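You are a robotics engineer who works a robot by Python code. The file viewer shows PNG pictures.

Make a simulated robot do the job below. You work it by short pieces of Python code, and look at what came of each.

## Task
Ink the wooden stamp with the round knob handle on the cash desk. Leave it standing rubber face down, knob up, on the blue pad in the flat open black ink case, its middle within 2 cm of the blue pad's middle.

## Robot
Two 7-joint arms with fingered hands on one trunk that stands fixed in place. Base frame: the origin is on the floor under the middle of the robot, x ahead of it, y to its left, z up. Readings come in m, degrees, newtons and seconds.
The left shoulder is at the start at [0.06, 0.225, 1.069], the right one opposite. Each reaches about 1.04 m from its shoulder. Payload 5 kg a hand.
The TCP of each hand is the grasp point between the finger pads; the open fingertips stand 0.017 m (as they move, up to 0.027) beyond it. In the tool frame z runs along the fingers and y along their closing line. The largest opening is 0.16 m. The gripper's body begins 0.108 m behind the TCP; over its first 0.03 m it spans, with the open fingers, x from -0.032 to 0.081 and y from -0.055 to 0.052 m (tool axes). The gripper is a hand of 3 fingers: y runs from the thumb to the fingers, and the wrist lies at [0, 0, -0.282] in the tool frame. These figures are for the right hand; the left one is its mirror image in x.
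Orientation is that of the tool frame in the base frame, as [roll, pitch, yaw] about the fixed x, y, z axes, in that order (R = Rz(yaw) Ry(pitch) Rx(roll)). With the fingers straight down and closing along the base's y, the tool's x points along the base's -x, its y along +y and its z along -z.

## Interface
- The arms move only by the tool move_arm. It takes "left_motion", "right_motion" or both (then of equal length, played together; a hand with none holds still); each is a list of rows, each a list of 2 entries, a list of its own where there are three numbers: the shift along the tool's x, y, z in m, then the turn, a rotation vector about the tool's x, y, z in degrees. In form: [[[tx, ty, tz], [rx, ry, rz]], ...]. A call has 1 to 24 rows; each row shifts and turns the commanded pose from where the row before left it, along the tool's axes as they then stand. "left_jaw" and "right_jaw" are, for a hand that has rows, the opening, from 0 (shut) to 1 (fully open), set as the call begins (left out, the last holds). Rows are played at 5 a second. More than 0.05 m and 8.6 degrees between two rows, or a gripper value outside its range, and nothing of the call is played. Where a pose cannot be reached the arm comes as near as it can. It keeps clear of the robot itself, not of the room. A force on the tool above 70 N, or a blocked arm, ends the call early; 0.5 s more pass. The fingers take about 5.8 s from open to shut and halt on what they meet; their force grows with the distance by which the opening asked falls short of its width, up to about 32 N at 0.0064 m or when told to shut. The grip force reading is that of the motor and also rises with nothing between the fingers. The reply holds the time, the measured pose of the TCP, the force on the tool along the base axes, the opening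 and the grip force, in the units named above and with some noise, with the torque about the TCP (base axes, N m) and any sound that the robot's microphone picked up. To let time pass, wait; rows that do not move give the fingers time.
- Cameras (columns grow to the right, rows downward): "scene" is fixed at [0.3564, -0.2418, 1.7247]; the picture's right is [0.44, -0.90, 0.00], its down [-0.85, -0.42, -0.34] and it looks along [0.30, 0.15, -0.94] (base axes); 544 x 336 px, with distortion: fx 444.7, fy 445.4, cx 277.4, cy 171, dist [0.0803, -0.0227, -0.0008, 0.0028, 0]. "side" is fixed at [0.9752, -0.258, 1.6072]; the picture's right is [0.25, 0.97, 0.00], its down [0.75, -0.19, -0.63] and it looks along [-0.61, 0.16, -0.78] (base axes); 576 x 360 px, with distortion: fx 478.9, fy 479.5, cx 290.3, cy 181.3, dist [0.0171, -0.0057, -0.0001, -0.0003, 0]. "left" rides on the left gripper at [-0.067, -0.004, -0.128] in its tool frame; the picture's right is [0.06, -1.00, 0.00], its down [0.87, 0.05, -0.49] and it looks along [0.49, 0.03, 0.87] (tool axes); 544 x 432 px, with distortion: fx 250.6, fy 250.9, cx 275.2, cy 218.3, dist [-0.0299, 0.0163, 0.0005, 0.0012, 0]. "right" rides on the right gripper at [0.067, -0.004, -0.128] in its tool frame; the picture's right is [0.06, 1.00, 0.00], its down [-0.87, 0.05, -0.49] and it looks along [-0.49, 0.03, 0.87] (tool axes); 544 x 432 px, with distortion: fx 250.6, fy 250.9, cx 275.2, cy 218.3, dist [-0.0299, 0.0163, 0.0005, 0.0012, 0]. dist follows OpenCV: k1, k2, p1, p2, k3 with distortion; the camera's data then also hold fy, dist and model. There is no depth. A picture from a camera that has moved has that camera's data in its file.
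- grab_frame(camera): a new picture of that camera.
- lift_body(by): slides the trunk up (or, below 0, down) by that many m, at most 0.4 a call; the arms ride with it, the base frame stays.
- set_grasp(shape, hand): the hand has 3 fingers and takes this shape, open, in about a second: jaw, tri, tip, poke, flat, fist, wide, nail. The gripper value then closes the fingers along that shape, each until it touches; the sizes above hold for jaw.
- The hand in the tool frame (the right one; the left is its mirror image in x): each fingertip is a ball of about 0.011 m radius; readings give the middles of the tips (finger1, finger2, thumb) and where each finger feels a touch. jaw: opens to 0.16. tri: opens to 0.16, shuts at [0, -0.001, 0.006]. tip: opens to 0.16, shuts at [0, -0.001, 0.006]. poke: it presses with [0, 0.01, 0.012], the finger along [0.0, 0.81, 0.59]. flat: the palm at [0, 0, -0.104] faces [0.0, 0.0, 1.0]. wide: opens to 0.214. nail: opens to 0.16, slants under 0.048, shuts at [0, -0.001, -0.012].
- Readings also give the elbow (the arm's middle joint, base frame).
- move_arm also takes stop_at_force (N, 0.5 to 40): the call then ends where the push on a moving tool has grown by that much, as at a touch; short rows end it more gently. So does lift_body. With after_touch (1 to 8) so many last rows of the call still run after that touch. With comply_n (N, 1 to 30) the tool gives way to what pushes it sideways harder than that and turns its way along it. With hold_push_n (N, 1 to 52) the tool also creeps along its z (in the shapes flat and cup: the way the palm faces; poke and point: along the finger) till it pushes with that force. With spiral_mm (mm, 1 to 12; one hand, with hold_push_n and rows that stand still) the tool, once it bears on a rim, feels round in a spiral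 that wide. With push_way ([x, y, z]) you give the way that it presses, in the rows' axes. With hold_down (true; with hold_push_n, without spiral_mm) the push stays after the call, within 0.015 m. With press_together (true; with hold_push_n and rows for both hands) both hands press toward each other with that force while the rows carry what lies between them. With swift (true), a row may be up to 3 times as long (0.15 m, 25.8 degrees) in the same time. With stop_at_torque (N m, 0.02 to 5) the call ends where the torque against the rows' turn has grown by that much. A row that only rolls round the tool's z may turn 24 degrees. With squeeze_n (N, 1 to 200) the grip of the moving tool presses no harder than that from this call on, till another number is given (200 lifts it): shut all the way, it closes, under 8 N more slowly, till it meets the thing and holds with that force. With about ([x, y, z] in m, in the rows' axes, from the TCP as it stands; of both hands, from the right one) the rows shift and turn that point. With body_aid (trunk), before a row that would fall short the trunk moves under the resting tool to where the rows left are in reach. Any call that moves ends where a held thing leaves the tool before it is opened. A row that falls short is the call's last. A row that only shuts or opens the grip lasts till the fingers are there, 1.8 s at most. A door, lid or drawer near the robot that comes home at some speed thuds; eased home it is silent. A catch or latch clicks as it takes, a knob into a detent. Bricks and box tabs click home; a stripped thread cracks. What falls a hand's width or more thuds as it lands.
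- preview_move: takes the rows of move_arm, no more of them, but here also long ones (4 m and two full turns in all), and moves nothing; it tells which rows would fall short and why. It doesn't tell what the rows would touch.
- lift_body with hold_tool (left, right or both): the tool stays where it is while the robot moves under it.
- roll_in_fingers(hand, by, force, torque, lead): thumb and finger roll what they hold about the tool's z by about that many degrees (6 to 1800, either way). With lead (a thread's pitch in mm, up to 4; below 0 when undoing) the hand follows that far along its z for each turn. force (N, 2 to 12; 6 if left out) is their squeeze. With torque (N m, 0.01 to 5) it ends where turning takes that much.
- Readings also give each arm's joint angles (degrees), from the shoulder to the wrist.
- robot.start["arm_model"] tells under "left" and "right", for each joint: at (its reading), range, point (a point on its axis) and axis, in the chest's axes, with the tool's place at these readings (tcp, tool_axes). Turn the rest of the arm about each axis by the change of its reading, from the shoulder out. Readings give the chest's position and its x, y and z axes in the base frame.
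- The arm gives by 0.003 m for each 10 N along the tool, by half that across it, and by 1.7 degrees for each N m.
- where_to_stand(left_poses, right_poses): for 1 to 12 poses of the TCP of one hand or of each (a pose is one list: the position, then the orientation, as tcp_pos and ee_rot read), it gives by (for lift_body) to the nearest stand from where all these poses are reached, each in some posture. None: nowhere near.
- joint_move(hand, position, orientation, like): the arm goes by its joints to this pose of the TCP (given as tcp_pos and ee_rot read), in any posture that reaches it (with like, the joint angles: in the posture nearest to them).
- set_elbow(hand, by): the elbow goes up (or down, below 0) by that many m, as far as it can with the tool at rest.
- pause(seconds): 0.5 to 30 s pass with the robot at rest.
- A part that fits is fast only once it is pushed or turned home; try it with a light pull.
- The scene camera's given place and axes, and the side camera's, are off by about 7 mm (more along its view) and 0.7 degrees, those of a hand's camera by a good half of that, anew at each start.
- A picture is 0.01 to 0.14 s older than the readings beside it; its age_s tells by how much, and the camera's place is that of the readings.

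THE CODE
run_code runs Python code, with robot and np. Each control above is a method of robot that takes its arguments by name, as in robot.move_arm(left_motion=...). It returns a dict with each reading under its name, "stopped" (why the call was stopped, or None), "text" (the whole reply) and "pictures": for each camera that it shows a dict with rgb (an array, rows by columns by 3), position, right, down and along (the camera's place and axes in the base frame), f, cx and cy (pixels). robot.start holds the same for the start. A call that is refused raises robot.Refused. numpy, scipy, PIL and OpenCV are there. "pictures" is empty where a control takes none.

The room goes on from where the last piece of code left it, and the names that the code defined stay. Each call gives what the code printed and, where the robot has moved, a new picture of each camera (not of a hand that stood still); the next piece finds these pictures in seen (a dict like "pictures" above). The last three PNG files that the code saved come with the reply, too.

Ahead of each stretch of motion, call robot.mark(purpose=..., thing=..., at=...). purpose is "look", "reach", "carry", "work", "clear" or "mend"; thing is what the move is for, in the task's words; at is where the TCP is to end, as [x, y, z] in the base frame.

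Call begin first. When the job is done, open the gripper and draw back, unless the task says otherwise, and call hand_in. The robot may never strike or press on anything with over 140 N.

Request:
begin()

```text
The code runs in /workdir/runs/start0.
t: 0.0
left_tcp_pos: [0.6409, 0.0585, 1.0955]
left_ee_rot: [180.0, 0.1, 179.9]
left_ft_force: [0.3, 0.0, -0.1]
left_ft_torque: [-0.04, 0.01, 0.01]
left_opening: 0.16
left_grasp_force: 0.0
left_shape: jaw
left_fingertips: [[-0.0146, 0.0911, 0.0062], [0.0146, 0.0911, 0.0061], [0.0003, -0.0921, 0.0053]]
left_joint angles: [-29.7, 39.7, -10.1, 65.3, -43.0, 99.9, 83.0]
left_elbow: [0.3137, 0.1959, 1.3839]
right_tcp_pos: [0.4975, -0.3679, 1.1265]
right_ee_rot: [-180.0, 0.0, 180.0]
right_ft_force: [0.4, -0.2, -0.2]
right_ft_torque: [-0.01, -0.03, -0.01]
right_opening: 0.1598
right_grasp_force: 0.0
right_shape: jaw
right_fingertips: [[0.0148, 0.09, 0.0063], [-0.0145, 0.0901, 0.0066], [-0.0011, -0.0917, 0.0048]]
right_joint angles: [1.6, 6.2, -0.8, 94.6, -48.8, 94.5, -116.9]
right_elbow: [0.1382, -0.3642, 1.4402]
trunk travel left (down, up): [-0.457, 0.133]
chest position: [0.0004, -0.0003, 1.068]
chest axes: [[1.0, -0.0004, -0.0001], [0.0004, 1.0, 0.0001], [0.0001, -0.0001, 1.0]]
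at 0 s; pictures: scene, right, left, side
```

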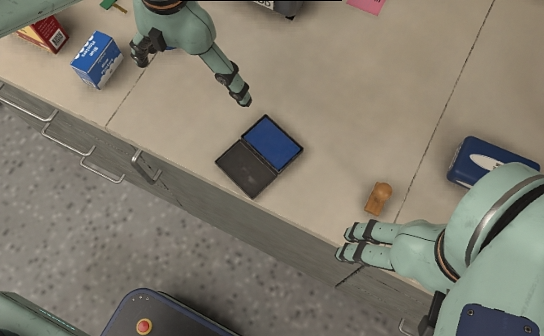

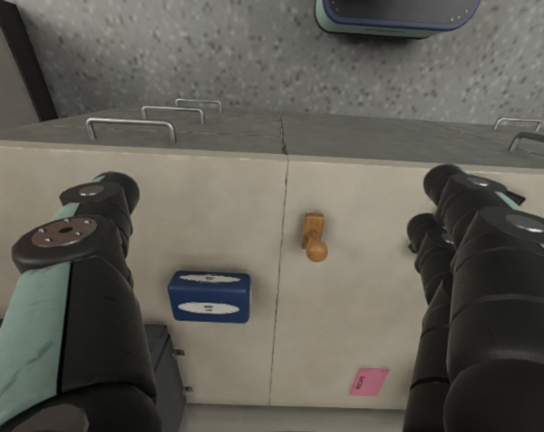

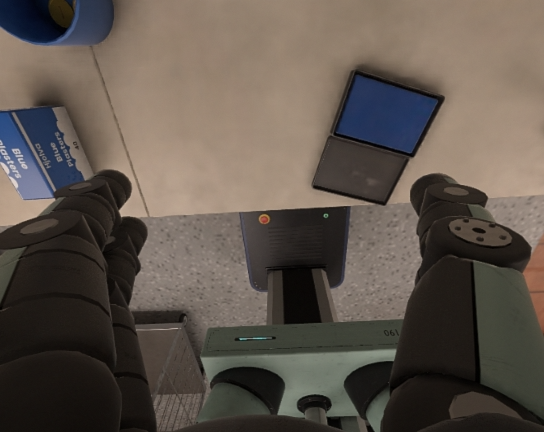

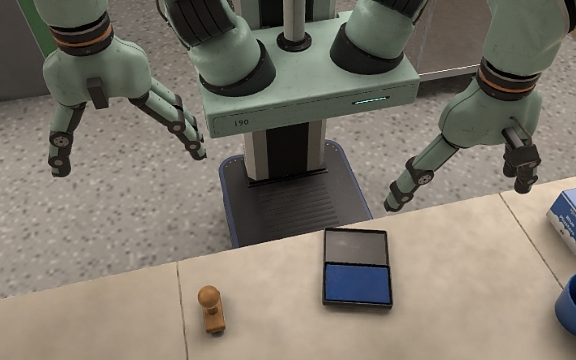

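```python
import cv2, json
from PIL import Image
P=robot.start['pictures']
for k,v in P.items():
    print(k,{a:(b if a!='rgb' else b.shape) for a,b in v.items()})
print(robot.start.keys())
print(robot.start['arm_model'])
def crop(p,box,s,name):
    im=Image.fromarray(p['rgb']).crop(box)
    im=im.resize((im.width*s,im.height*s),Image.BICUBIC); im.save(name)
crop(P['scene'],(350,165,410,225),12,'a.png')
crop(P['side'],(180,275,250,345),12,'b.png')
crop(P['right'],(280,200,350,270),12,'c.png')
```

```text
scene {'position': array([ 0.3564, -0.2418,  1.7247]), 'right': array([ 0.4414, -0.8973,  0.    ]), 'down': array([-0.8451, -0.4158, -0.336 ]), 'along': array([ 0.3015,  0.1483, -0.9419]), 'f': 444.7, 'cx': 277.4, 'cy': 171.0, 'fy': 445.4, 'dist': array([ 0.0803, -0.0227, -0.0008,  0.0028,  0.    ]), 'model': 'radial', 'age_s': 0.032, 'rgb': (336, 544, 3)}
right {'position': array([ 0.43  , -0.3708,  1.2546]), 'right': array([-0.0613,  0.9981,  0.001 ]), 'down': array([0.8694, 0.053 , 0.4912]), 'along': array([ 0.4903,  0.0309, -0.8711]), 'f': 250.6, 'cx': 275.2, 'cy': 218.3, 'fy': 250.9, 'dist': array([-0.0299,  0.0163,  0.0005,  0.0012,  0.    ]), 'model': 'radial', 'age_s': 0.033, 'rgb': (432, 544, 3)}
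left {'position': array([0.7076, 0.0554, 1.2245]), 'right': array([-0.0623, -0.998 ,  0.0011]), 'down': array([-0.8692,  0.0548,  0.4914]), 'along': array([-0.4905,  0.0297, -0.8709]), 'f': 250.6, 'cx': 275.2, 'cy': 218.3, 'fy': 250.9, 'dist': array([-0.0299,  0.0163,  0.0005,  0.0012,  0.    ]), 'model': 'radial', 'age_s': 0.025, 'rgb': (432, 544, 3)}
side {'position': array([ 0.9752, -0.258 ,  1.6072]), 'right': array([0.2467, 0.9691, 0.    ]), 'down': array([ 0.7536, -0.1918, -0.6287]), 'along': array([-0.6092,  0.1551, -0.7777]), 'f': 478.9, 'cx': 290.3, 'cy': 181.3, 'fy': 479.5, 'dist': array([ 0.0171, -0.0057, -0.0001, -0.0003,  0.    ]), 'model': 'radial', 'age_s': 0.044, 'rgb': (360, 576, 3)}
dict_keys(['stopped', 'text', 't', 'left_tcp_pos', 'left_ee_rot', 'left_ft_force', 'left_ft_torque', 'left_opening', 'left_grasp_force', 'left_shape', 'left_fingertips', 'left_joint angles', 'left_elbow', 'right_tcp_pos', 'right_ee_rot', 'right_ft_force', 'right_ft_torque', 'right_opening', 'right_grasp_force', 'right_shape', 'right_fingertips', 'right_joint angles', 'right_elbow', 'trunk travel left (down, up)', 'chest position', 'chest axes', 'pictures', 'arm_model'])
{'left': {'at': [-29.65, 39.74, -10.12, 65.33, -43.0, 99.87, 82.97], 'range': [[-129.0, 129.0], [-84.0, 118.0], [-147.0, 147.0], [2.0, 147.0], [-164.0, 164.0], [-164.0, 164.0], [-172.0, 172.0]], 'point': [[0.0599, 0.1663, -0.1604], [0.0599, 0.2249, 0.0001], [0.1269, 0.2209, 0.1002], [0.312, 0.195, 0.3137], [0.4223, 0.1555, 0.3377], [0.6407, 0.0595, 0.3086], [0.6407, 0.0595, 0.2386]], 'axis': [[-0.0001, 0.343, 0.9394], [0.4948, 0.8163, -0.298], [-0.5556, 0.0334, -0.8308], [0.3697, 0.9049, -0.2108], [-0.9087, 0.3995, 0.1214], [-0.1058, 0.8595, 0.5001], [-0.0002, 0.0001, 1.0]], 'slides': [False, False, False, False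, False, False, False], 'tcp': [0.6407, 0.0595, 0.0268], 'tool_axes': [[-1.0, 0.0003, -0.0002], [0.0003, 1.0, -0.0001], [0.0002, -0.0001, -1.0]]}, 'right': {'at': [1.64, 6.24, -0.77, 94.59, -48.78, 94.54, -116.92], 'range': [[-129.0, 129.0], [-84.0, 118.0], [-147.0, 147.0], [2.0, 147.0], [-164.0, 164.0], [-164.0, 164.0], [-172.0, 172.0]], 'point': [[0.0599, -0.1662, -0.1603], [0.0599, -0.2247, 0.0001], [0.073, -0.2662, 0.1125], [0.1422, -0.3629, 0.3702], [0.2605, -0.3733, 0.3845], [0.4962, -0.3672, 0.3386], [0.4962, -0.3672, 0.2686]], 'axis': [[0.0001, 0.3428, -0.9394], [0.0287, 0.939, 0.3427], [0.1086, -0.3437, 0.9328], [0.0419, 0.9391, 0.3412], [0.9813, 0.0255, -0.1908], [0.3924, 0.7719, -0.5002], [0.0001, -0.0001, -1.0]], 'slides': [False, False, False, False, False, False, False], 'tcp': [0.4963, -0.3672, 0.0569], 'tool_axes': [[-1.0, 0.0005, -0.0001], [0.0005, 1.0, -0.0001], [0.0001, -0.0001, -1.0]]}}
at 0 s; pictures: a.png, b.png, c.png
```

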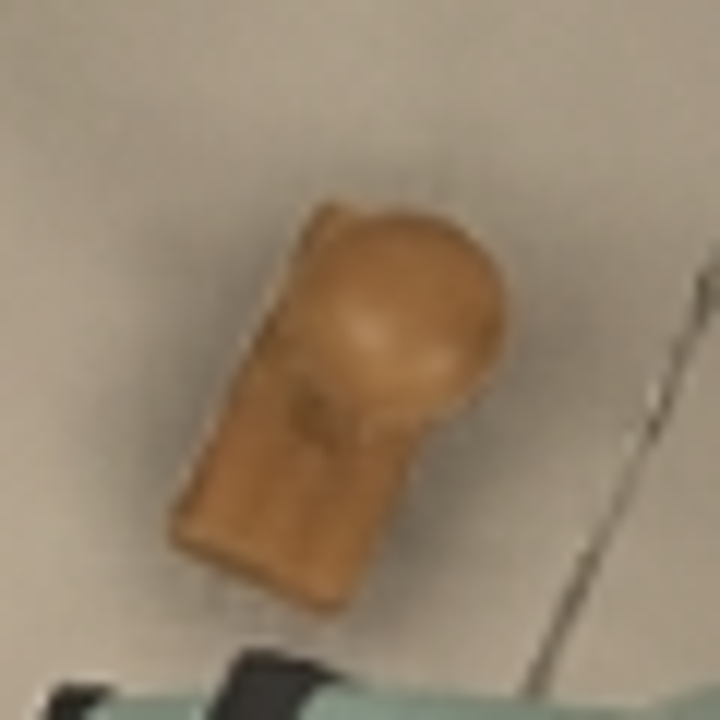

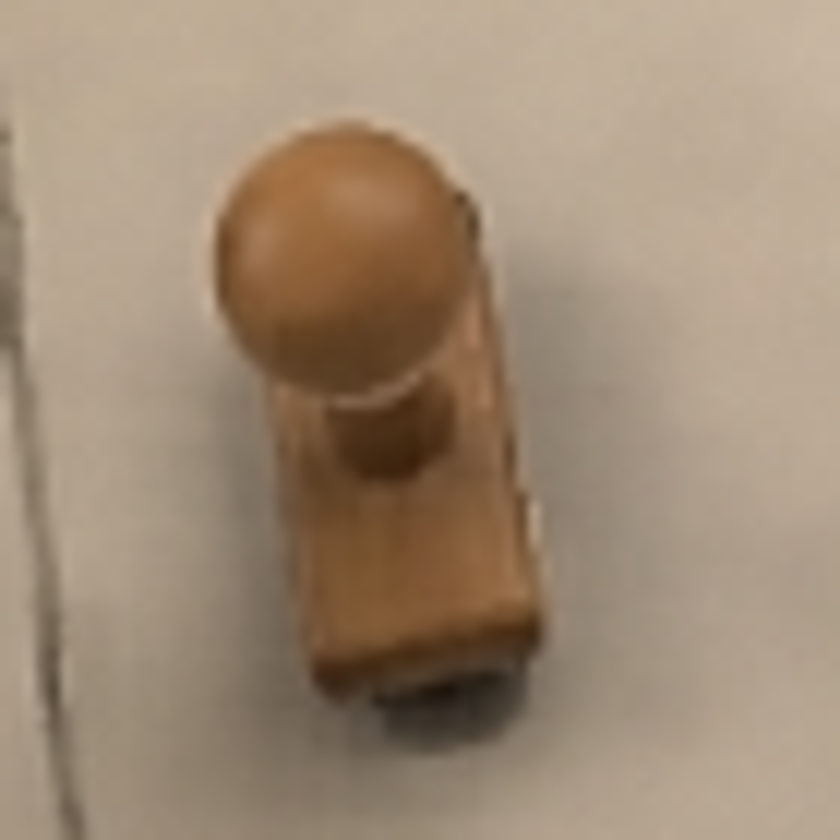

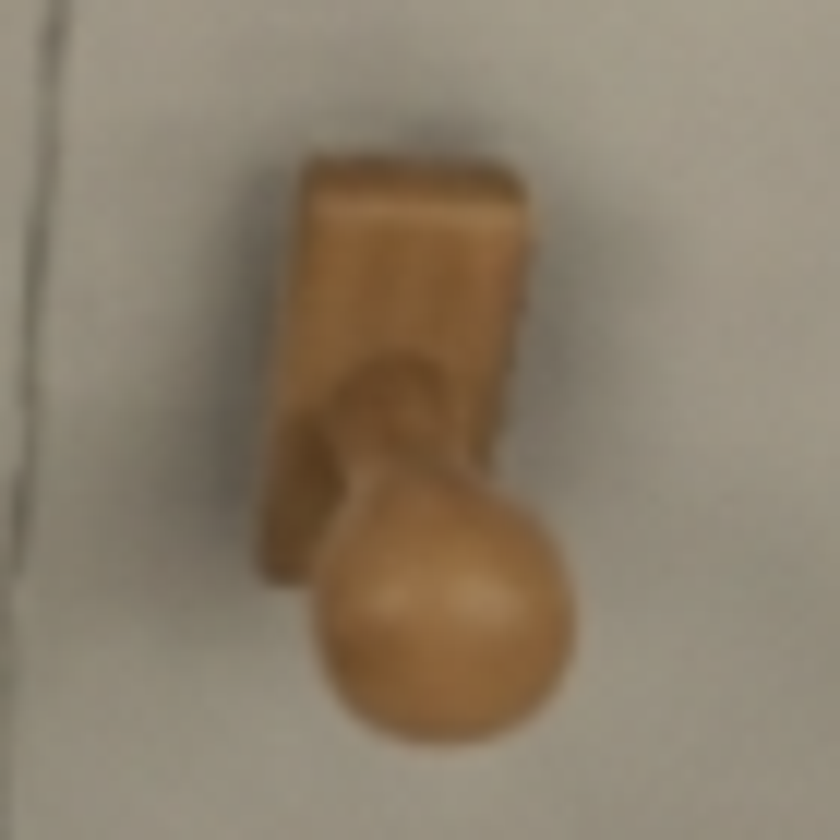

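```python
crop(P['scene'],(205,105,315,205),8,'a.png')
crop(P['side'],(305,218,405,318),8,'b.png')
crop(P['left'],(300,55,460,215),6,'c.png')
```

```text
at 0 s; pictures: a.png, b.png, c.png
```

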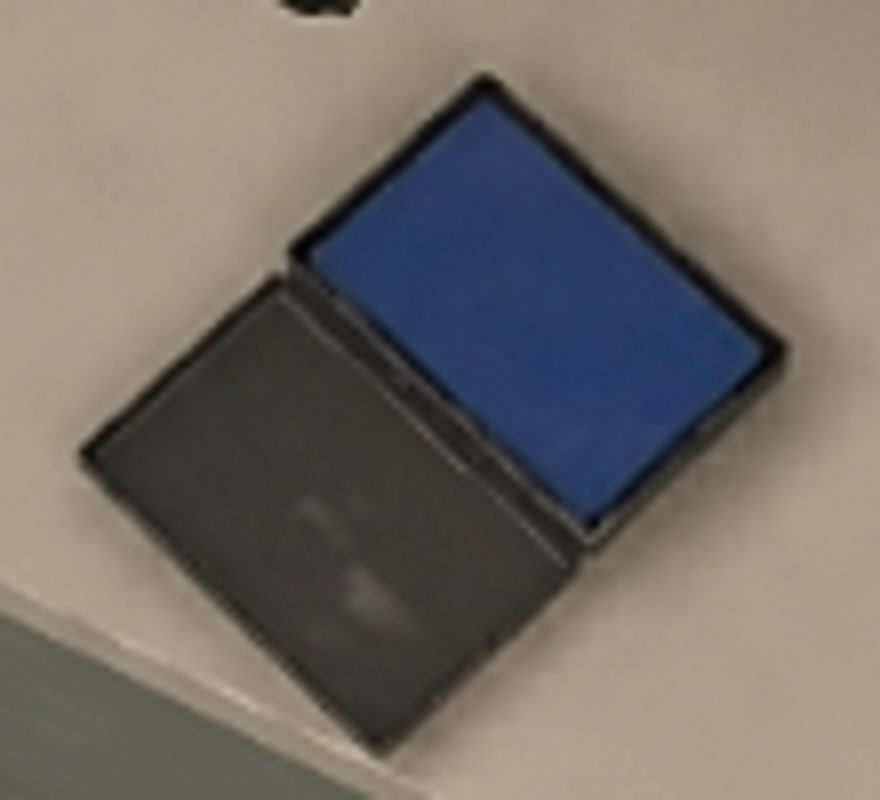

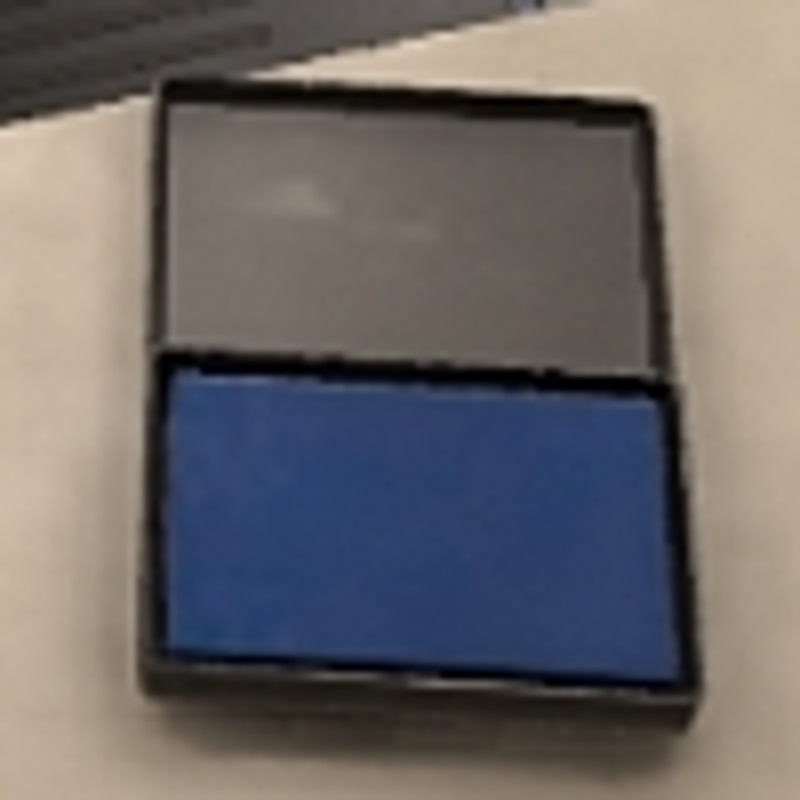

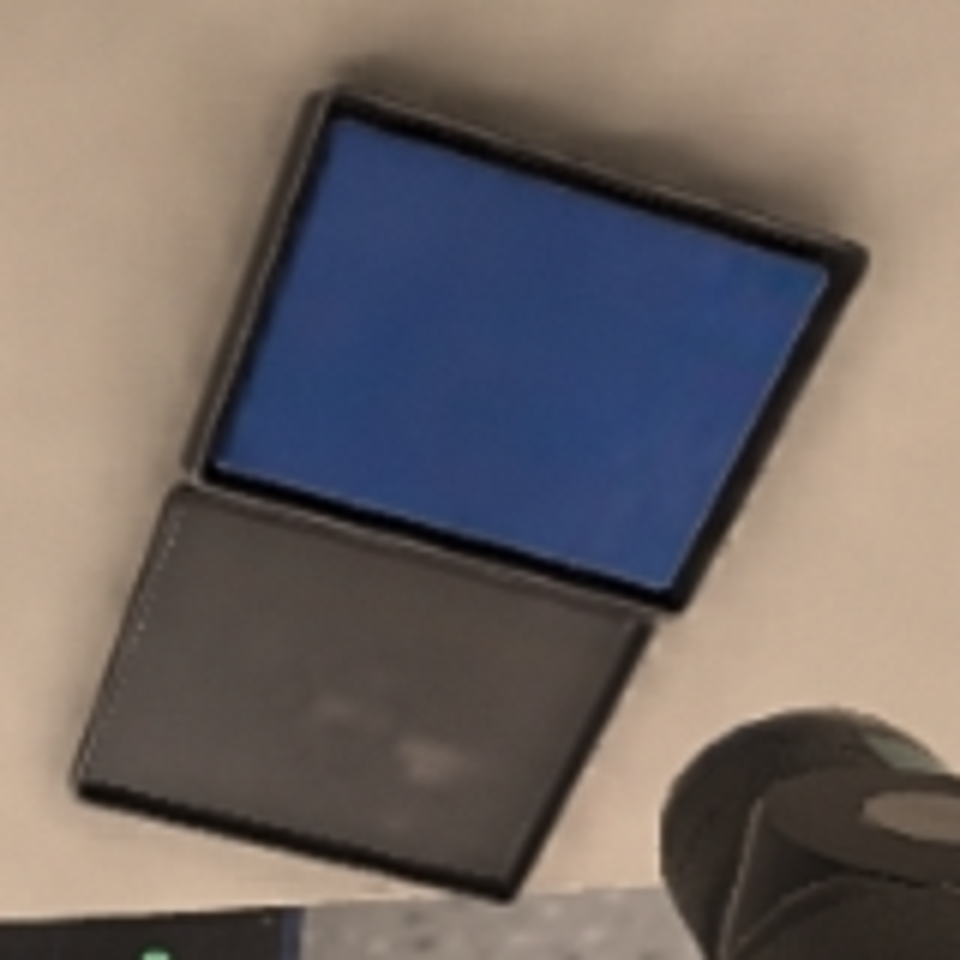

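```python
def K(p): return np.array([[p['f'],0,p['cx']],[0,p['fy'],p['cy']],[0,0,1.]])
def Rm(p): return np.array([p['right'],p['down'],p['along']])
def ray(p,uv):
    n=cv2.undistortPoints(np.array([[uv]],float),K(p),np.array(p['dist']))[0,0]
    d=Rm(p).T@np.array([n[0],n[1],1]); return np.array(p['position']),d/np.linalg.norm(d)
def proj(p,X):
    c=Rm(p)@(np.array(X)-p['position'])
    return cv2.projectPoints(c.reshape(1,3),np.zeros(3),np.zeros(3),K(p),np.array(p['dist']))[0].ravel()
def tri(obs):
    A=np.zeros((3,3));b=np.zeros(3)
    rs=[ray(p,uv) for p,uv in obs]
    for o,d in rs:
        M=np.eye(3)-np.outer(d,d);A+=M;b+=M@o
    X=np.linalg.solve(A,b)
    return X,[round(float(np.linalg.norm(np.cross(X-o,d))),4) for o,d in rs]
def atz(p,uv,z):
    o,d=ray(p,uv);return o+d*(z-o[2])/d[2]
def c(x0,y0,s,u,v): return (x0+u/s-.5,y0+v/s-.5)
np.set_printoptions(precision=4,suppress=True)
knob=[(P['scene'],c(350,165,12,400,322)),(P['side'],c(180,275,12,342,260)),(P['right'],c(280,200,12,443,618))]
print('knob',tri(knob))
for i,j in[(0,1),(0,2),(1,2)]: print(tri([knob[i],knob[j]]))
sc=[(487,100),(765,352),(590,520),(312,258)]  # far-left, far-right, near-right, near-left
sd=[(682,678),(166,650),(175,372),(662,400)]
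lf=[(335,118),(828,270),(672,592),(220,465)]
pad=[]
for a,b,d in zip(sc,sd,lf):
    o=[(P['scene'],c(205,105,8,*a)),(P['side'],c(305,218,8,*b)),(P['left'],c(300,55,6,*d))]
    X,e=tri(o);print(X,e,tri(o[:2]));pad.append(X)
pad=np.array(pad);print(pad.mean(0),[np.linalg.norm(pad[i]-pad[i-1]) for i in range(4)])
print(np.degrees(np.arctan2(*(pad[0]-pad[1])[[1,0]])),np.degrees(np.arctan2(*(pad[3]-pad[2])[[1,0]])))
# lid corners
for a,b,d in [((82,458),(655,103),(75,792)),((380,755),(160,80),(510,902))]:
    print('lid',tri([(P['scene'],c(205,105,8,*a)),(P['side'],c(305,218,8,*b)),(P['left'],c(300,55,6,*d))]))
print('seam edge R',tri([(P['side'],(177.5,262)),(P['right'],(286,155))]))
print('seam edge L',tri([(P['side'],(499.5,193)),(P['left'],(148,216)),(P['scene'],(105,127))]))
```

```text
knob (array([ 0.6471, -0.3007,  0.9626]), [0.0065, 0.0032, 0.0037])
(array([ 0.6482, -0.3022,  0.9638]), [0.0047, 0.0047])
(array([ 0.6413, -0.303 ,  0.9728]), [0.0045, 0.0045])
(array([ 0.6466, -0.2974,  0.9603]), [0.0003, 0.0003])
[ 0.7061 -0.0348  0.9165] [0.0072, 0.0042, 0.0038] (array([ 0.7061, -0.0383,  0.923 ]), [0.005, 0.005])
[ 0.6755 -0.1287  0.916 ] [0.0054, 0.0037, 0.0024] (array([ 0.6756, -0.1304,  0.921 ]), [0.0041, 0.0041])
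[ 0.6172 -0.1098  0.9173] [0.0051, 0.0035, 0.0019] (array([ 0.618, -0.111,  0.92 ]), [0.0042, 0.0042])
[ 0.6482 -0.0164  0.9175] [0.0064, 0.0035, 0.0032] (array([ 0.6491, -0.0191,  0.9217]), [0.0046, 0.0046])
[ 0.6617 -0.0724  0.9168] [np.float64(0.060817917446299156), np.float64(0.09872341562361588), np.float64(0.06131228384482927), np.float64(0.0984048932226731)]
71.9227873261522 71.6380220983498
lid (array([0.5784, 0.0107, 0.9125]), [0.0064, 0.0032, 0.0034])
lid (array([ 0.5441, -0.0901,  0.9105]), [0.0051, 0.0031, 0.0023])
seam edge R (array([ 0.5305, -0.3462,  0.8799]), [0.0018, 0.0018])
seam edge L (array([0.5493, 0.2431, 0.911 ]), [0.0022, 0.005, 0.0062])
at 0 s; pictures: none, as the robot has not moved
```

```python
for z in (0.915,0.92,0.925):
    print(z)
    for nm,cam,off,pts in [('right',P['right'],(280,200),[(303,205),(530,215),(258,580),(388,400)]),('side',P['side'],(180,275),[(312,660),(540,615),(475,200),(390,425)]),('scene',P['scene'],(350,165),[(175,520),(345,595),(325,200)])]:
        print(nm,[atz(cam,c(*off,12,*q),z) for q in pts])
for p,r in [(P['scene'],108/12),(P['side'],128/12),(P['right'],130/12)]:
    X=np.array([0.6466,-0.2984,0.961]);print(r*np.dot(X-p['position'],p['along'])/p['f'])
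# check camera offsets against the fingertips
from scipy.spatial.transform import Rotation as Rot
def Rtool(r,h): return Rot.from_euler('xyz',r[h+'_ee_rot'],degrees=True).as_matrix()
for nm in ('scene','side'):
    im=cv2.resize(P[nm]['rgb'],None,fx=3,fy=3,interpolation=cv2.INTER_CUBIC)
    for h in('left','right'):
        for t in robot.start[h+'_fingertips']:
            X=np.array(robot.start[h+'_tcp_pos'])+Rtool(robot.start,h)@np.array(t)
            u=(proj(P[nm],X)+.5)*3
            rad=0.011*P[nm]['f']/np.dot(X-P[nm]['position'],P[nm]['along'])*3
            cv2.circle(im,(int(u[0]),int(u[1])),int(rad),(255,0,0),1)
    Image.fromarray(im).save(nm+'.png')
```

```text
0.915
right [array([ 0.6153, -0.3132,  0.915 ]), array([ 0.615 , -0.2837,  0.915 ]), array([ 0.6749, -0.3124,  0.915 ]), array([ 0.6443, -0.2983,  0.915 ])]
side [array([ 0.6757, -0.3116,  0.915 ]), array([ 0.6771, -0.2834,  0.915 ]), array([ 0.6196, -0.2826,  0.915 ]), array([ 0.6477, -0.2978,  0.915 ])]
scene [array([ 0.6215, -0.2919,  0.915 ]), array([ 0.6221, -0.3198,  0.915 ]), array([ 0.6806, -0.2931,  0.915 ])]
0.92
right [array([ 0.6126, -0.3141,  0.92  ]), array([ 0.6123, -0.285 ,  0.92  ]), array([ 0.6713, -0.3132,  0.92  ]), array([ 0.6412, -0.2994,  0.92  ])]
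side [array([ 0.6779, -0.3112,  0.92  ]), array([ 0.6792, -0.2832,  0.92  ]), array([ 0.6222, -0.2824,  0.92  ]), array([ 0.65  , -0.2975,  0.92  ])]
scene [array([ 0.6199, -0.2916,  0.92  ]), array([ 0.6204, -0.3193,  0.92  ]), array([ 0.6786, -0.2928,  0.92  ])]
0.925
right [array([ 0.6099, -0.3149,  0.925 ]), array([ 0.6095, -0.2863,  0.925 ]), array([ 0.6677, -0.3141,  0.925 ]), array([ 0.638 , -0.3004,  0.925 ])]
side [array([ 0.6801, -0.3108,  0.925 ]), array([ 0.6814, -0.283 ,  0.925 ]), array([ 0.6248, -0.2822,  0.925 ]), array([ 0.6524, -0.2972,  0.925 ])]
scene [array([ 0.6183, -0.2913,  0.925 ]), array([ 0.6188, -0.3188,  0.925 ]), array([ 0.6766, -0.2924,  0.925 ])]
0.01615892725432876
0.015512590130159392
0.015743829143389197
at 0 s; pictures: scene.png, side.png
```

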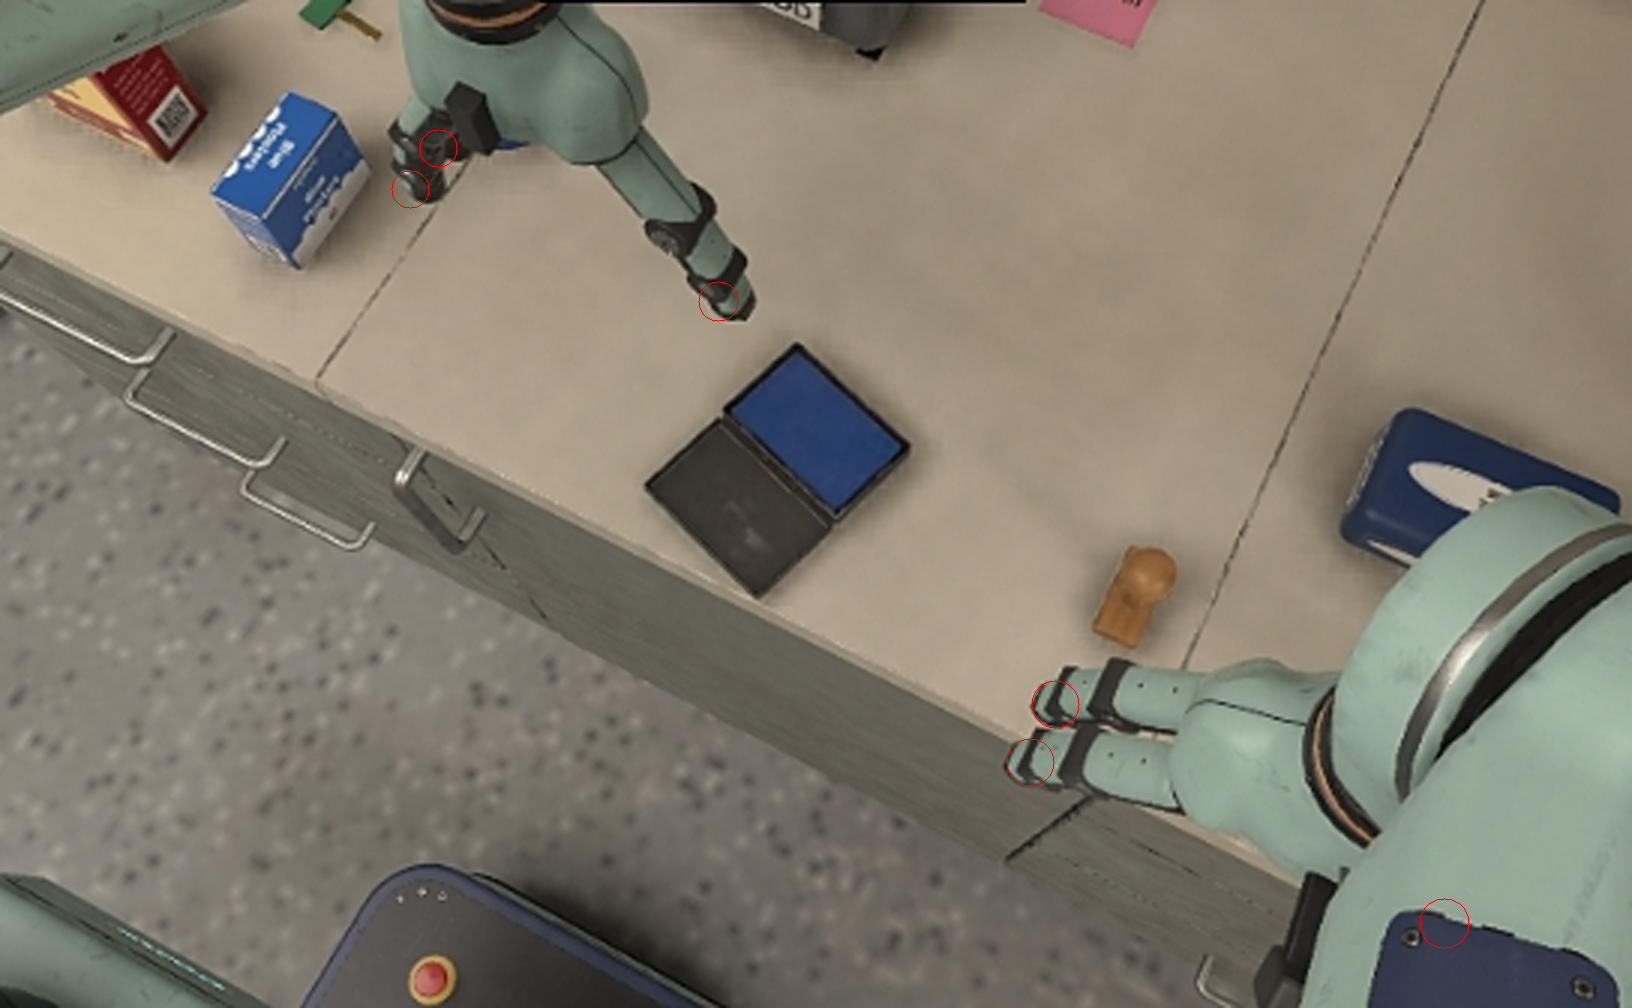

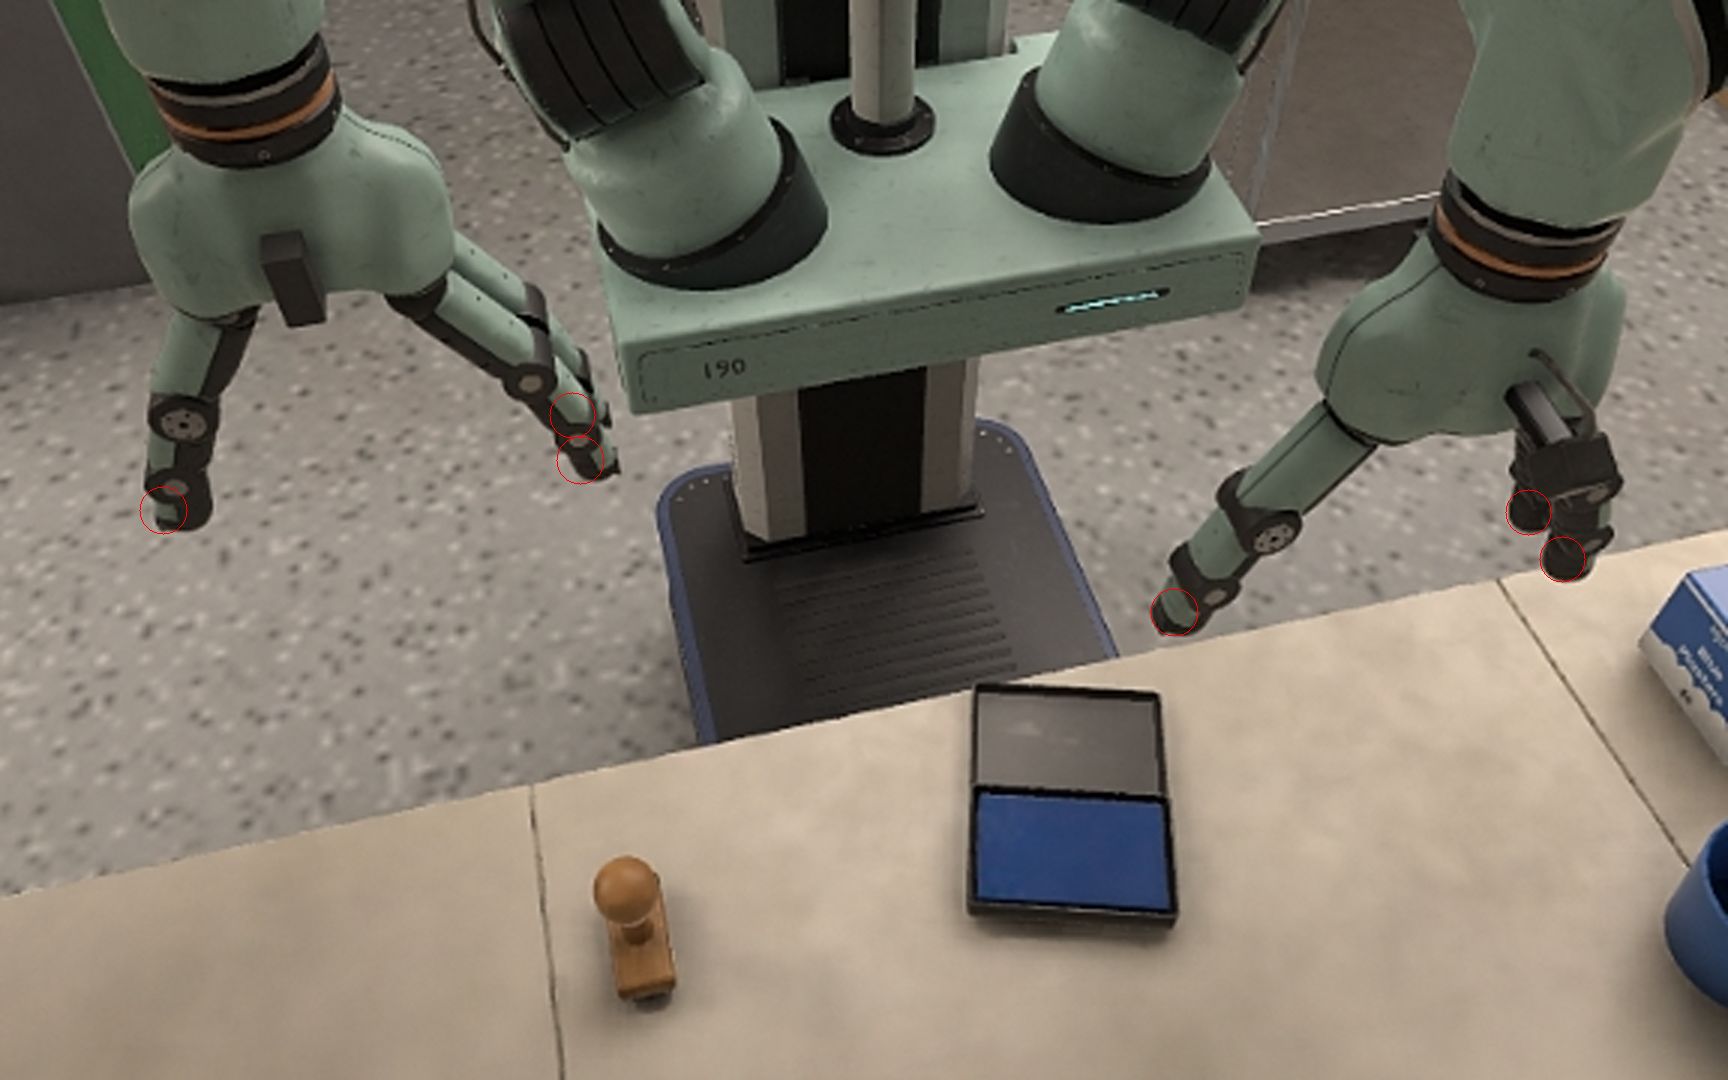

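```python
def Rdown(yaw): return Rot.from_euler('z',yaw,degrees=True).as_matrix()@np.diag([-1.,1,-1])
def rows_from(p0,R0,poses):
    rows=[];p=np.array(p0,float);R=R0
    for q,S in poses:
        rows.append([(R.T@(np.array(q)-p)).tolist(),Rot.from_matrix(R.T@S).as_rotvec(degrees=True).tolist()]);p=np.array(q,float);R=S
    return rows
def ease(t): return 0.5-0.5*np.cos(np.pi*t)
def line(p0,R0,p1,R1,n,e=ease):
    rv=Rot.from_matrix(R0.T@R1).as_rotvec()
    return [(np.array(p0)+(np.array(p1)-np.array(p0))*e(i/n),R0@Rot.from_rotvec(rv*e(i/n)).as_matrix()) for i in range(1,n+1)]
s=robot.start
pr,Rr=np.array(s['right_tcp_pos']),Rtool(s,'right')
pl,Rl=np.array(s['left_tcp_pos']),Rtool(s,'left')
L1=np.array([0.60,0.215,1.12])
for yaw in (-70,-45,0):
    ps=[([0.647,-0.299,1.02],Rdown(yaw)),([0.647,-0.299,0.96],Rdown(yaw)),([0.647,-0.299,1.01],Rdown(yaw)),([0.662,-0.072,1.01],Rdown(yaw+71)),([0.662,-0.072,0.97],Rdown(yaw+71))]
    r=robot.preview_move(right_motion=rows_from(pr,Rr,ps),left_motion=rows_from(pl,Rl,[(L1,Rl)]*5))
    print(yaw,r['text'])
```

```text
-70 every row is in reach
left fingertips at the last pose, as now bent (base frame): [[0.615, 0.307, 1.115], [0.585, 0.307, 1.115], [0.6, 0.124, 1.116]]
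right fingertips at the last pose, as now bent (base frame): [[0.644, 0.018, 0.963], [0.674, 0.019, 0.963], [0.663, -0.163, 0.965]]
-45 every row is in reach
left fingertips at the last pose, as now bent (base frame): [[0.615, 0.307, 1.115], [0.585, 0.307, 1.115], [0.6, 0.124, 1.116]]
right fingertips at the last pose, as now bent (base frame): [[0.608, 0.003, 0.963], [0.635, 0.016, 0.963], [0.701, -0.154, 0.965]]
0 every row is in reach
left fingertips at the last pose, as now bent (base frame): [[0.615, 0.307, 1.115], [0.585, 0.307, 1.115], [0.6, 0.124, 1.116]]
right fingertips at the last pose, as now bent (base frame): [[0.571, -0.056, 0.963], [0.581, -0.028, 0.963], [0.748, -0.101, 0.965]]
at 0 s; pictures: scene, side
```

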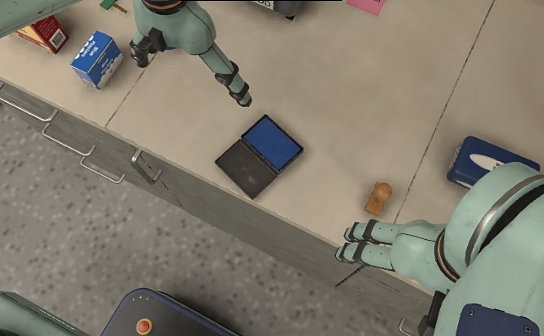

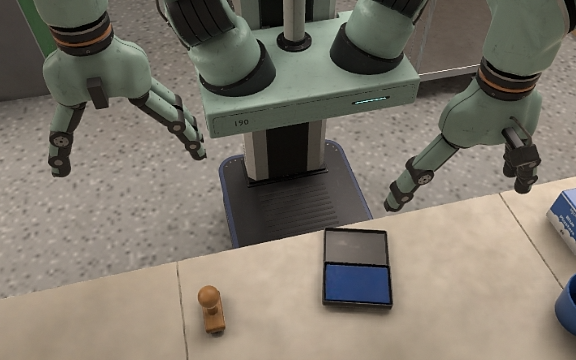

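```python
A=np.array([0.6465,-0.3005,1.015])
robot.mark(purpose="reach",thing="wooden stamp with the round knob handle",at=[0.6465,-0.3005,0.961])
n=15
r=robot.move_arm(right_motion=rows_from(pr,Rr,line(pr,Rr,A,Rdown(0),n)),left_motion=rows_from(pl,Rl,line(pl,Rl,L1,Rl,n)),right_jaw=0.38)
print(r['text'])
```

```text
t: 3.4
left_tcp_pos: [0.5997, 0.2151, 1.1208]
left_ee_rot: [180.0, 0.1, 179.9]
left_ft_force: [0.3, -0.1, -0.1]
left_ft_torque: [0.0, 0.03, 0.04]
left_opening: 0.16
left_grasp_force: 0.0
left_shape: jaw
left_fingertips: [[-0.0146, 0.0911, 0.0062], [0.0146, 0.0911, 0.0061], [0.0003, -0.0921, 0.0053]]
left_joint angles: [-22.2, 24.6, -13.7, 78.8, -43.8, 97.1, 72.7]
left_elbow: [0.2529, 0.2793, 1.4202]
right_tcp_pos: [0.6456, -0.3, 1.0161]
right_ee_rot: [-180.0, 0.0, 180.0]
right_ft_force: [-0.1, 0.9, 0.1]
right_ft_torque: [-0.03, 0.01, 0.01]
right_opening: 0.0608
right_grasp_force: 0.0
right_shape: jaw
right_fingertips: [[0.0146, 0.0403, 0.0058], [-0.0153, 0.0406, 0.0061], [0.0003, -0.0431, 0.0041]]
right_joint angles: [-0.3, 31.1, 0.6, 78.8, -46.1, 85.1, -106.7]
right_elbow: [0.3023, -0.334, 1.3739]
left joints allow a turn about the tool's z of: [250.0, -200.0]
right joints allow a turn about the tool's z of: [360.0, -70.0]
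trunk travel left (down, up): [-0.457, 0.133]
chest position: [0.0004, -0.0001, 1.068]
chest axes: [[1.0, 0.0, -0.0001], [0.0, 1.0, -0.0001], [0.0001, 0.0001, 1.0]]
at 3 s; pictures: scene, right, left, side
```

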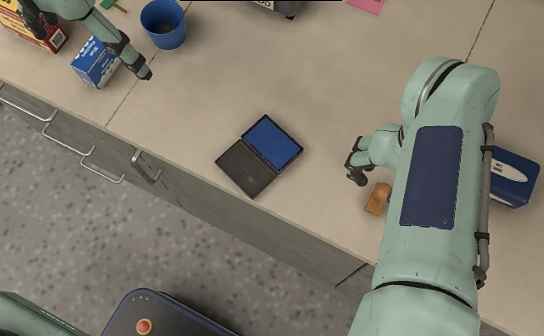

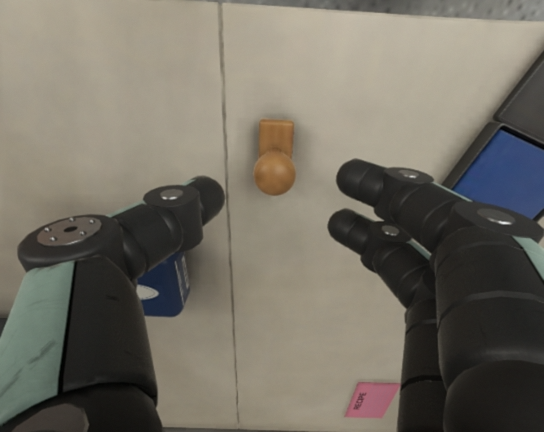

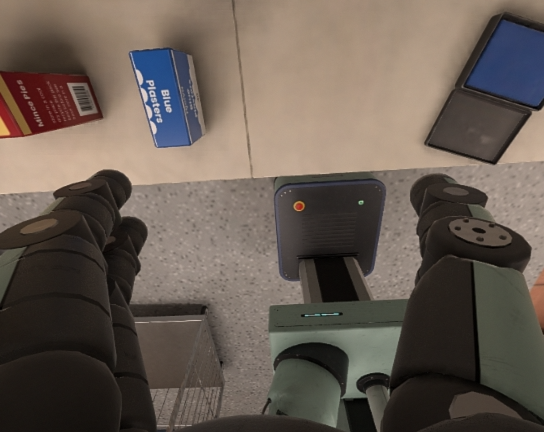

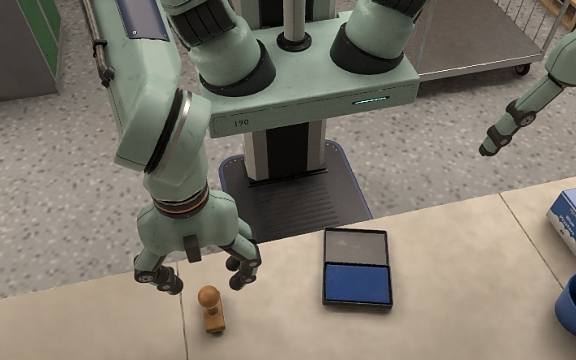

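```python
P1=dict(seen); r1=r
p=P1['right']
x0,y0,S=180,100,5
im=np.array(Image.fromarray(p['rgb']).crop((x0,y0,390,260)).resize((210*S,160*S),Image.BICUBIC))
def circ(im,p,X,rad,x0,y0,S,col=(255,0,0)):
    u=(proj(p,X)+.5-[x0,y0])*S
    rr=rad*p['f']/np.dot(X-p['position'],p['along'])*S
    cv2.circle(im,(int(u[0]),int(u[1])),int(rr),col,1)
for t in r1['right_fingertips']:
    circ(im,p,np.array(r1['right_tcp_pos'])+Rtool(r1,'right')@np.array(t),0.011,x0,y0,S)
circ(im,p,np.array([0.6466,-0.2984,0.961]),0.0157,x0,y0,S,(0,255,0))
Image.fromarray(im).save('a.png')
k=(p,(274.5,173))
print(tri([k,knob[2]]),tri([k,knob[1]]),tri([k,knob[1],knob[2]]),tri([k]+knob))
crop(P1['side'],(120,230,280,345),6,'b.png')
```

```text
(array([ 0.6372, -0.301 ,  0.9736]), [0.0007, 0.0007]) (array([ 0.644 , -0.2997,  0.9547]), [0.0016, 0.0016]) (array([ 0.645 , -0.2988,  0.9593]), [0.0034, 0.0014, 0.0024]) (array([ 0.6457, -0.3009,  0.9616]), [0.0038, 0.0069, 0.0035, 0.0034])
at 3 s; pictures: a.png, b.png
```

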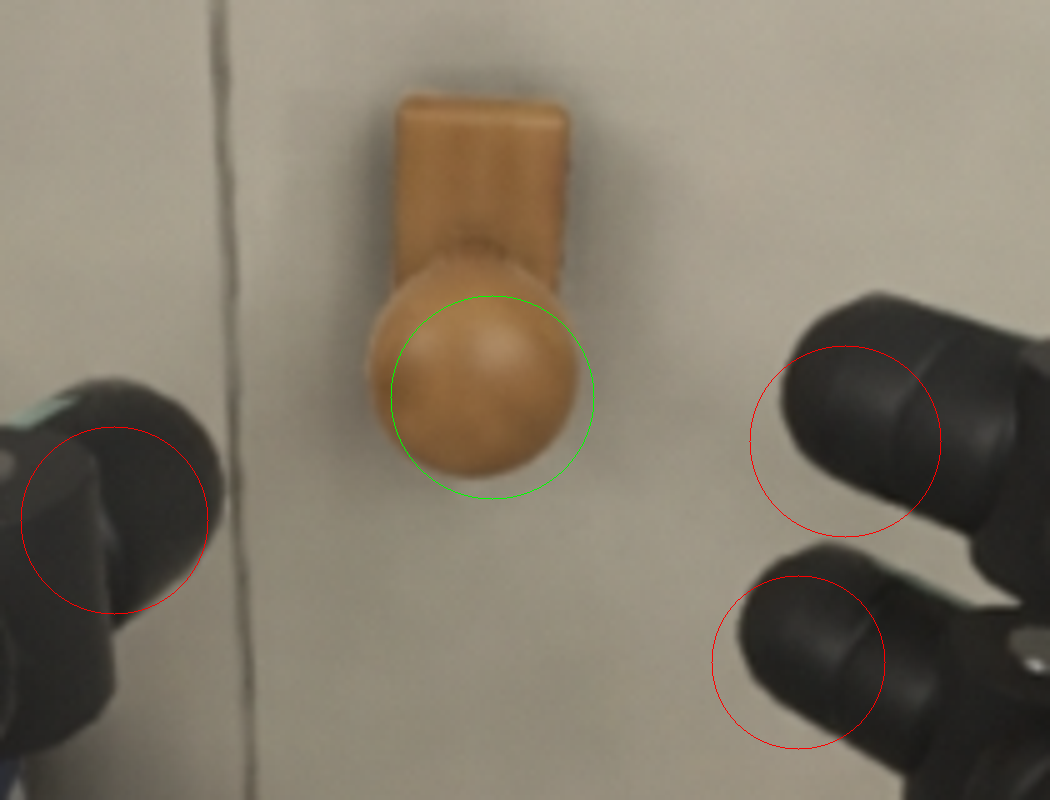

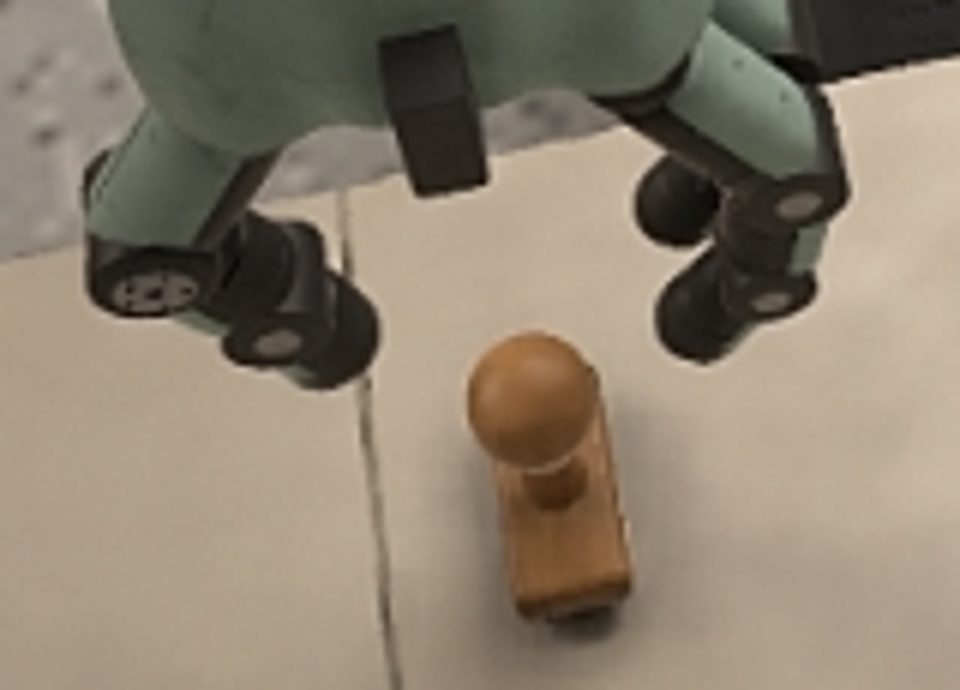

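```python
from scipy.optimize import least_squares
cams=['scene','side','left','right']
def adj(p,d):
    q=dict(p);R=Rm(p);q['position']=np.array(p['position'])+R.T@d[:3]
    R2=Rot.from_rotvec(d[3:]).as_matrix()@R;q['right'],q['down'],q['along']=R2;return q
def tips(r,h): return [np.array(r[h+'_tcp_pos'])+Rtool(r,h)@np.array(t) for t in r[h+'_fingertips']]
known=[]
for X,uv in zip(tips(r1,'right'),[(868,392),(818,630),(125,480)]): known.append(('right',P1['right'],X,c(180,100,5,*uv),2.0))
for X,uv in zip(tips(r1,'right'),[(678,203),(700,318),(330,337)]): known.append(('side',P1['side'],X,c(120,230,6,*uv),1.0))
for X,uv in zip(tips(s,'left'),[(1565,560),(1529,511),(1174,614)]): known.append(('side',P['side'],X,c(0,0,3,*uv),1.0))
obs=[('scene',*knob[0],0),('side',*knob[1],0),('right',*knob[2],0),('right',P1['right'],c(180,100,5,473,371),0)]
X0=[[0.6466,-0.2984,0.961]]
for i,(a,b,d) in enumerate(zip(sc,sd,lf)):
    obs+=[('scene',P['scene'],c(205,105,8,*a),i+1),('side',P['side'],c(305,218,8,*b),i+1),('left',P['left'],c(300,55,6,*d),i+1)];X0.append(pad[i])
obs+=[('right',P1['right'],(501.5,130),3),('left',P1['left'],(503,20),1),('left',P1['left'],(463,86),4)]
# block's near top corners
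X0+=[[0.617,-0.313,0.917],[0.617,-0.284,0.917]]
obs+=[('right',P['right'],c(280,200,12,303,205),5),('right',P['right'],c(280,200,12,530,215),6),('right',P1['right'],c(180,100,5,397,110),5),('right',P1['right'],c(180,100,5,571,120),6),('scene',P['scene'],c(350,165,12,345,595),5),('scene',P['scene'],c(350,165,12,175,520),6)]
def res(v):
    D={n:v[6*i:6*i+6] for i,n in enumerate(cams)};X=v[24:].reshape(-1,3);o=[]
    for n in cams:
        k=1 if n in('scene','side') else .55
        o+=list(D[n][:3]/(np.array([.005,.005,.008])*k))+list(D[n][3:]/(np.radians(.5)*k))
    for n,p,Xk,uv,sg in known: o+=list((proj(adj(p,D[n]),Xk)-uv)/sg)
    for n,p,uv,i in obs: o+=list((proj(adj(p,D[n]),X[i])-uv)/0.7)
    return np.array(o)
sol=least_squares(res,np.r_[np.zeros(24),np.ravel(X0)],x_scale=0.01)
D={n:sol.x[6*i:6*i+6] for i,n in enumerate(cams)};X=sol.x[24:].reshape(-1,3)
print(D);print(X,X[1:5].mean(0));print(np.round(sol.fun,1))
print(np.sqrt(np.diag(np.linalg.inv(sol.jac.T@sol.jac)))[24:30])
```

```text
{'scene': array([-0.0017,  0.    , -0.0097,  0.0027,  0.0058,  0.0144]), 'side': array([ 0.0011,  0.0001, -0.0084, -0.0019,  0.0065, -0.0038]), 'left': array([ 0.0011,  0.0018,  0.0006,  0.0011, -0.001 ,  0.0019]), 'right': array([-0.0005,  0.0042,  0.0064,  0.0002,  0.0073, -0.0039])}
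[[ 0.6472 -0.3029  0.9645]
 [ 0.7034 -0.0335  0.9154]
 [ 0.6732 -0.1284  0.9142]
 [ 0.6136 -0.1098  0.9158]
 [ 0.6435 -0.0147  0.9118]
 [ 0.6183 -0.3174  0.9195]
 [ 0.6183 -0.2885  0.9189]] [ 0.6584 -0.0716  0.9143]
[-0.3  0.  -1.2  0.3  0.7  1.7  0.2  0.  -1.1 -0.2  0.7 -0.4  0.4  0.7
  0.1  0.2 -0.2  0.4 -0.2  1.5  1.5  0.   1.5 -0.8  0.8  0.1  0.8 -0.2
 -1.3  0.  -0.3  0.8 -0.1  0.2 -0.6  0.2 -0.8 -0.1  0.2  0.6  1.6 -0.4
 -0.1 -0.8  0.  -0.6 -0.9 -0.8  0.2  0.3 -0.5 -0.7  0.4  0.1  1.6  0.6
  0.2  0.2  0.7  0.5  0.3  0.5  0.1 -0.  -0.3 -0.9 -0.4  0.2 -0.6  1.
 -0.7 -0.1 -1.2  0.3 -0.2  0.5 -0.9 -0.4  0.7 -0.9 -0.   0.1 -0.1 -0.1
  0.3  0.1  0.1 -0.1  0.6  0.5  0.2 -0.2]
[0.0008 0.0007 0.0017 0.001  0.0011 0.0021]
at 3 s; pictures: none, as the robot has not moved
```

```python
G=np.array([0.647,-0.304,0.9665])
robot.mark(purpose="reach",thing="wooden stamp with the round knob handle",at=G.tolist())
r=robot.move_arm(right_motion=rows_from(r1['right_tcp_pos'],Rdown(0),line(r1['right_tcp_pos'],Rdown(0),G,Rdown(0),7)),right_jaw=0.29)
print(r['text']); r2=r
crop(r['pictures']['right'],(170,110,380,270),5,'a.png')
crop(r['pictures']['side'],(130,240,290,355),6,'b.png')
```

```text
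t: 5.1
left_tcp_pos: [0.5998, 0.2148, 1.1208]
left_ee_rot: [180.0, 0.1, 179.9]
left_ft_force: [0.6, 0.7, -1.2]
left_ft_torque: [0.05, 0.0, 0.0]
left_opening: 0.16
left_grasp_force: 0.0
left_shape: jaw
left_fingertips: [[-0.0146, 0.0911, 0.0062], [0.0146, 0.0911, 0.0061], [0.0003, -0.0921, 0.0053]]
left_joint angles: [-22.2, 24.7, -13.7, 78.7, -43.8, 97.1, 72.7]
left_elbow: [0.2529, 0.2793, 1.4202]
right_tcp_pos: [0.6463, -0.3061, 0.9642]
right_ee_rot: [-180.0, 0.0, 179.9]
right_ft_force: [0.2, -0.1, 0.3]
right_ft_torque: [-0.01, 0.01, 0.0]
right_opening: 0.0456
right_grasp_force: 0.0
right_shape: jaw
right_fingertips: [[0.0143, 0.0327, 0.0061], [-0.0144, 0.0326, 0.0063], [0.0002, -0.0351, 0.0059]]
right_joint angles: [1.9, 33.3, 0.7, 82.9, -44.2, 76.8, -103.1]
right_elbow: [0.315, -0.3403, 1.3623]
right joints allow a turn about the tool's z of: [360.0, -70.0]
trunk travel left (down, up): [-0.457, 0.133]
chest position: [0.0004, -0.0003, 1.068]
chest axes: [[1.0, 0.0, -0.0001], [0.0, 1.0, 0.0001], [0.0001, -0.0001, 1.0]]
Traceback (most recent call last):
  File "code9", line 6, in <module>
    crop(r['pictures']['right'],(170,110,380,270),5,'a.png')
         ~~~~~~~~~~~~~^^^^^^^^^
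KeyError: 'right'
at 5 s; pictures: scene, right, side
```

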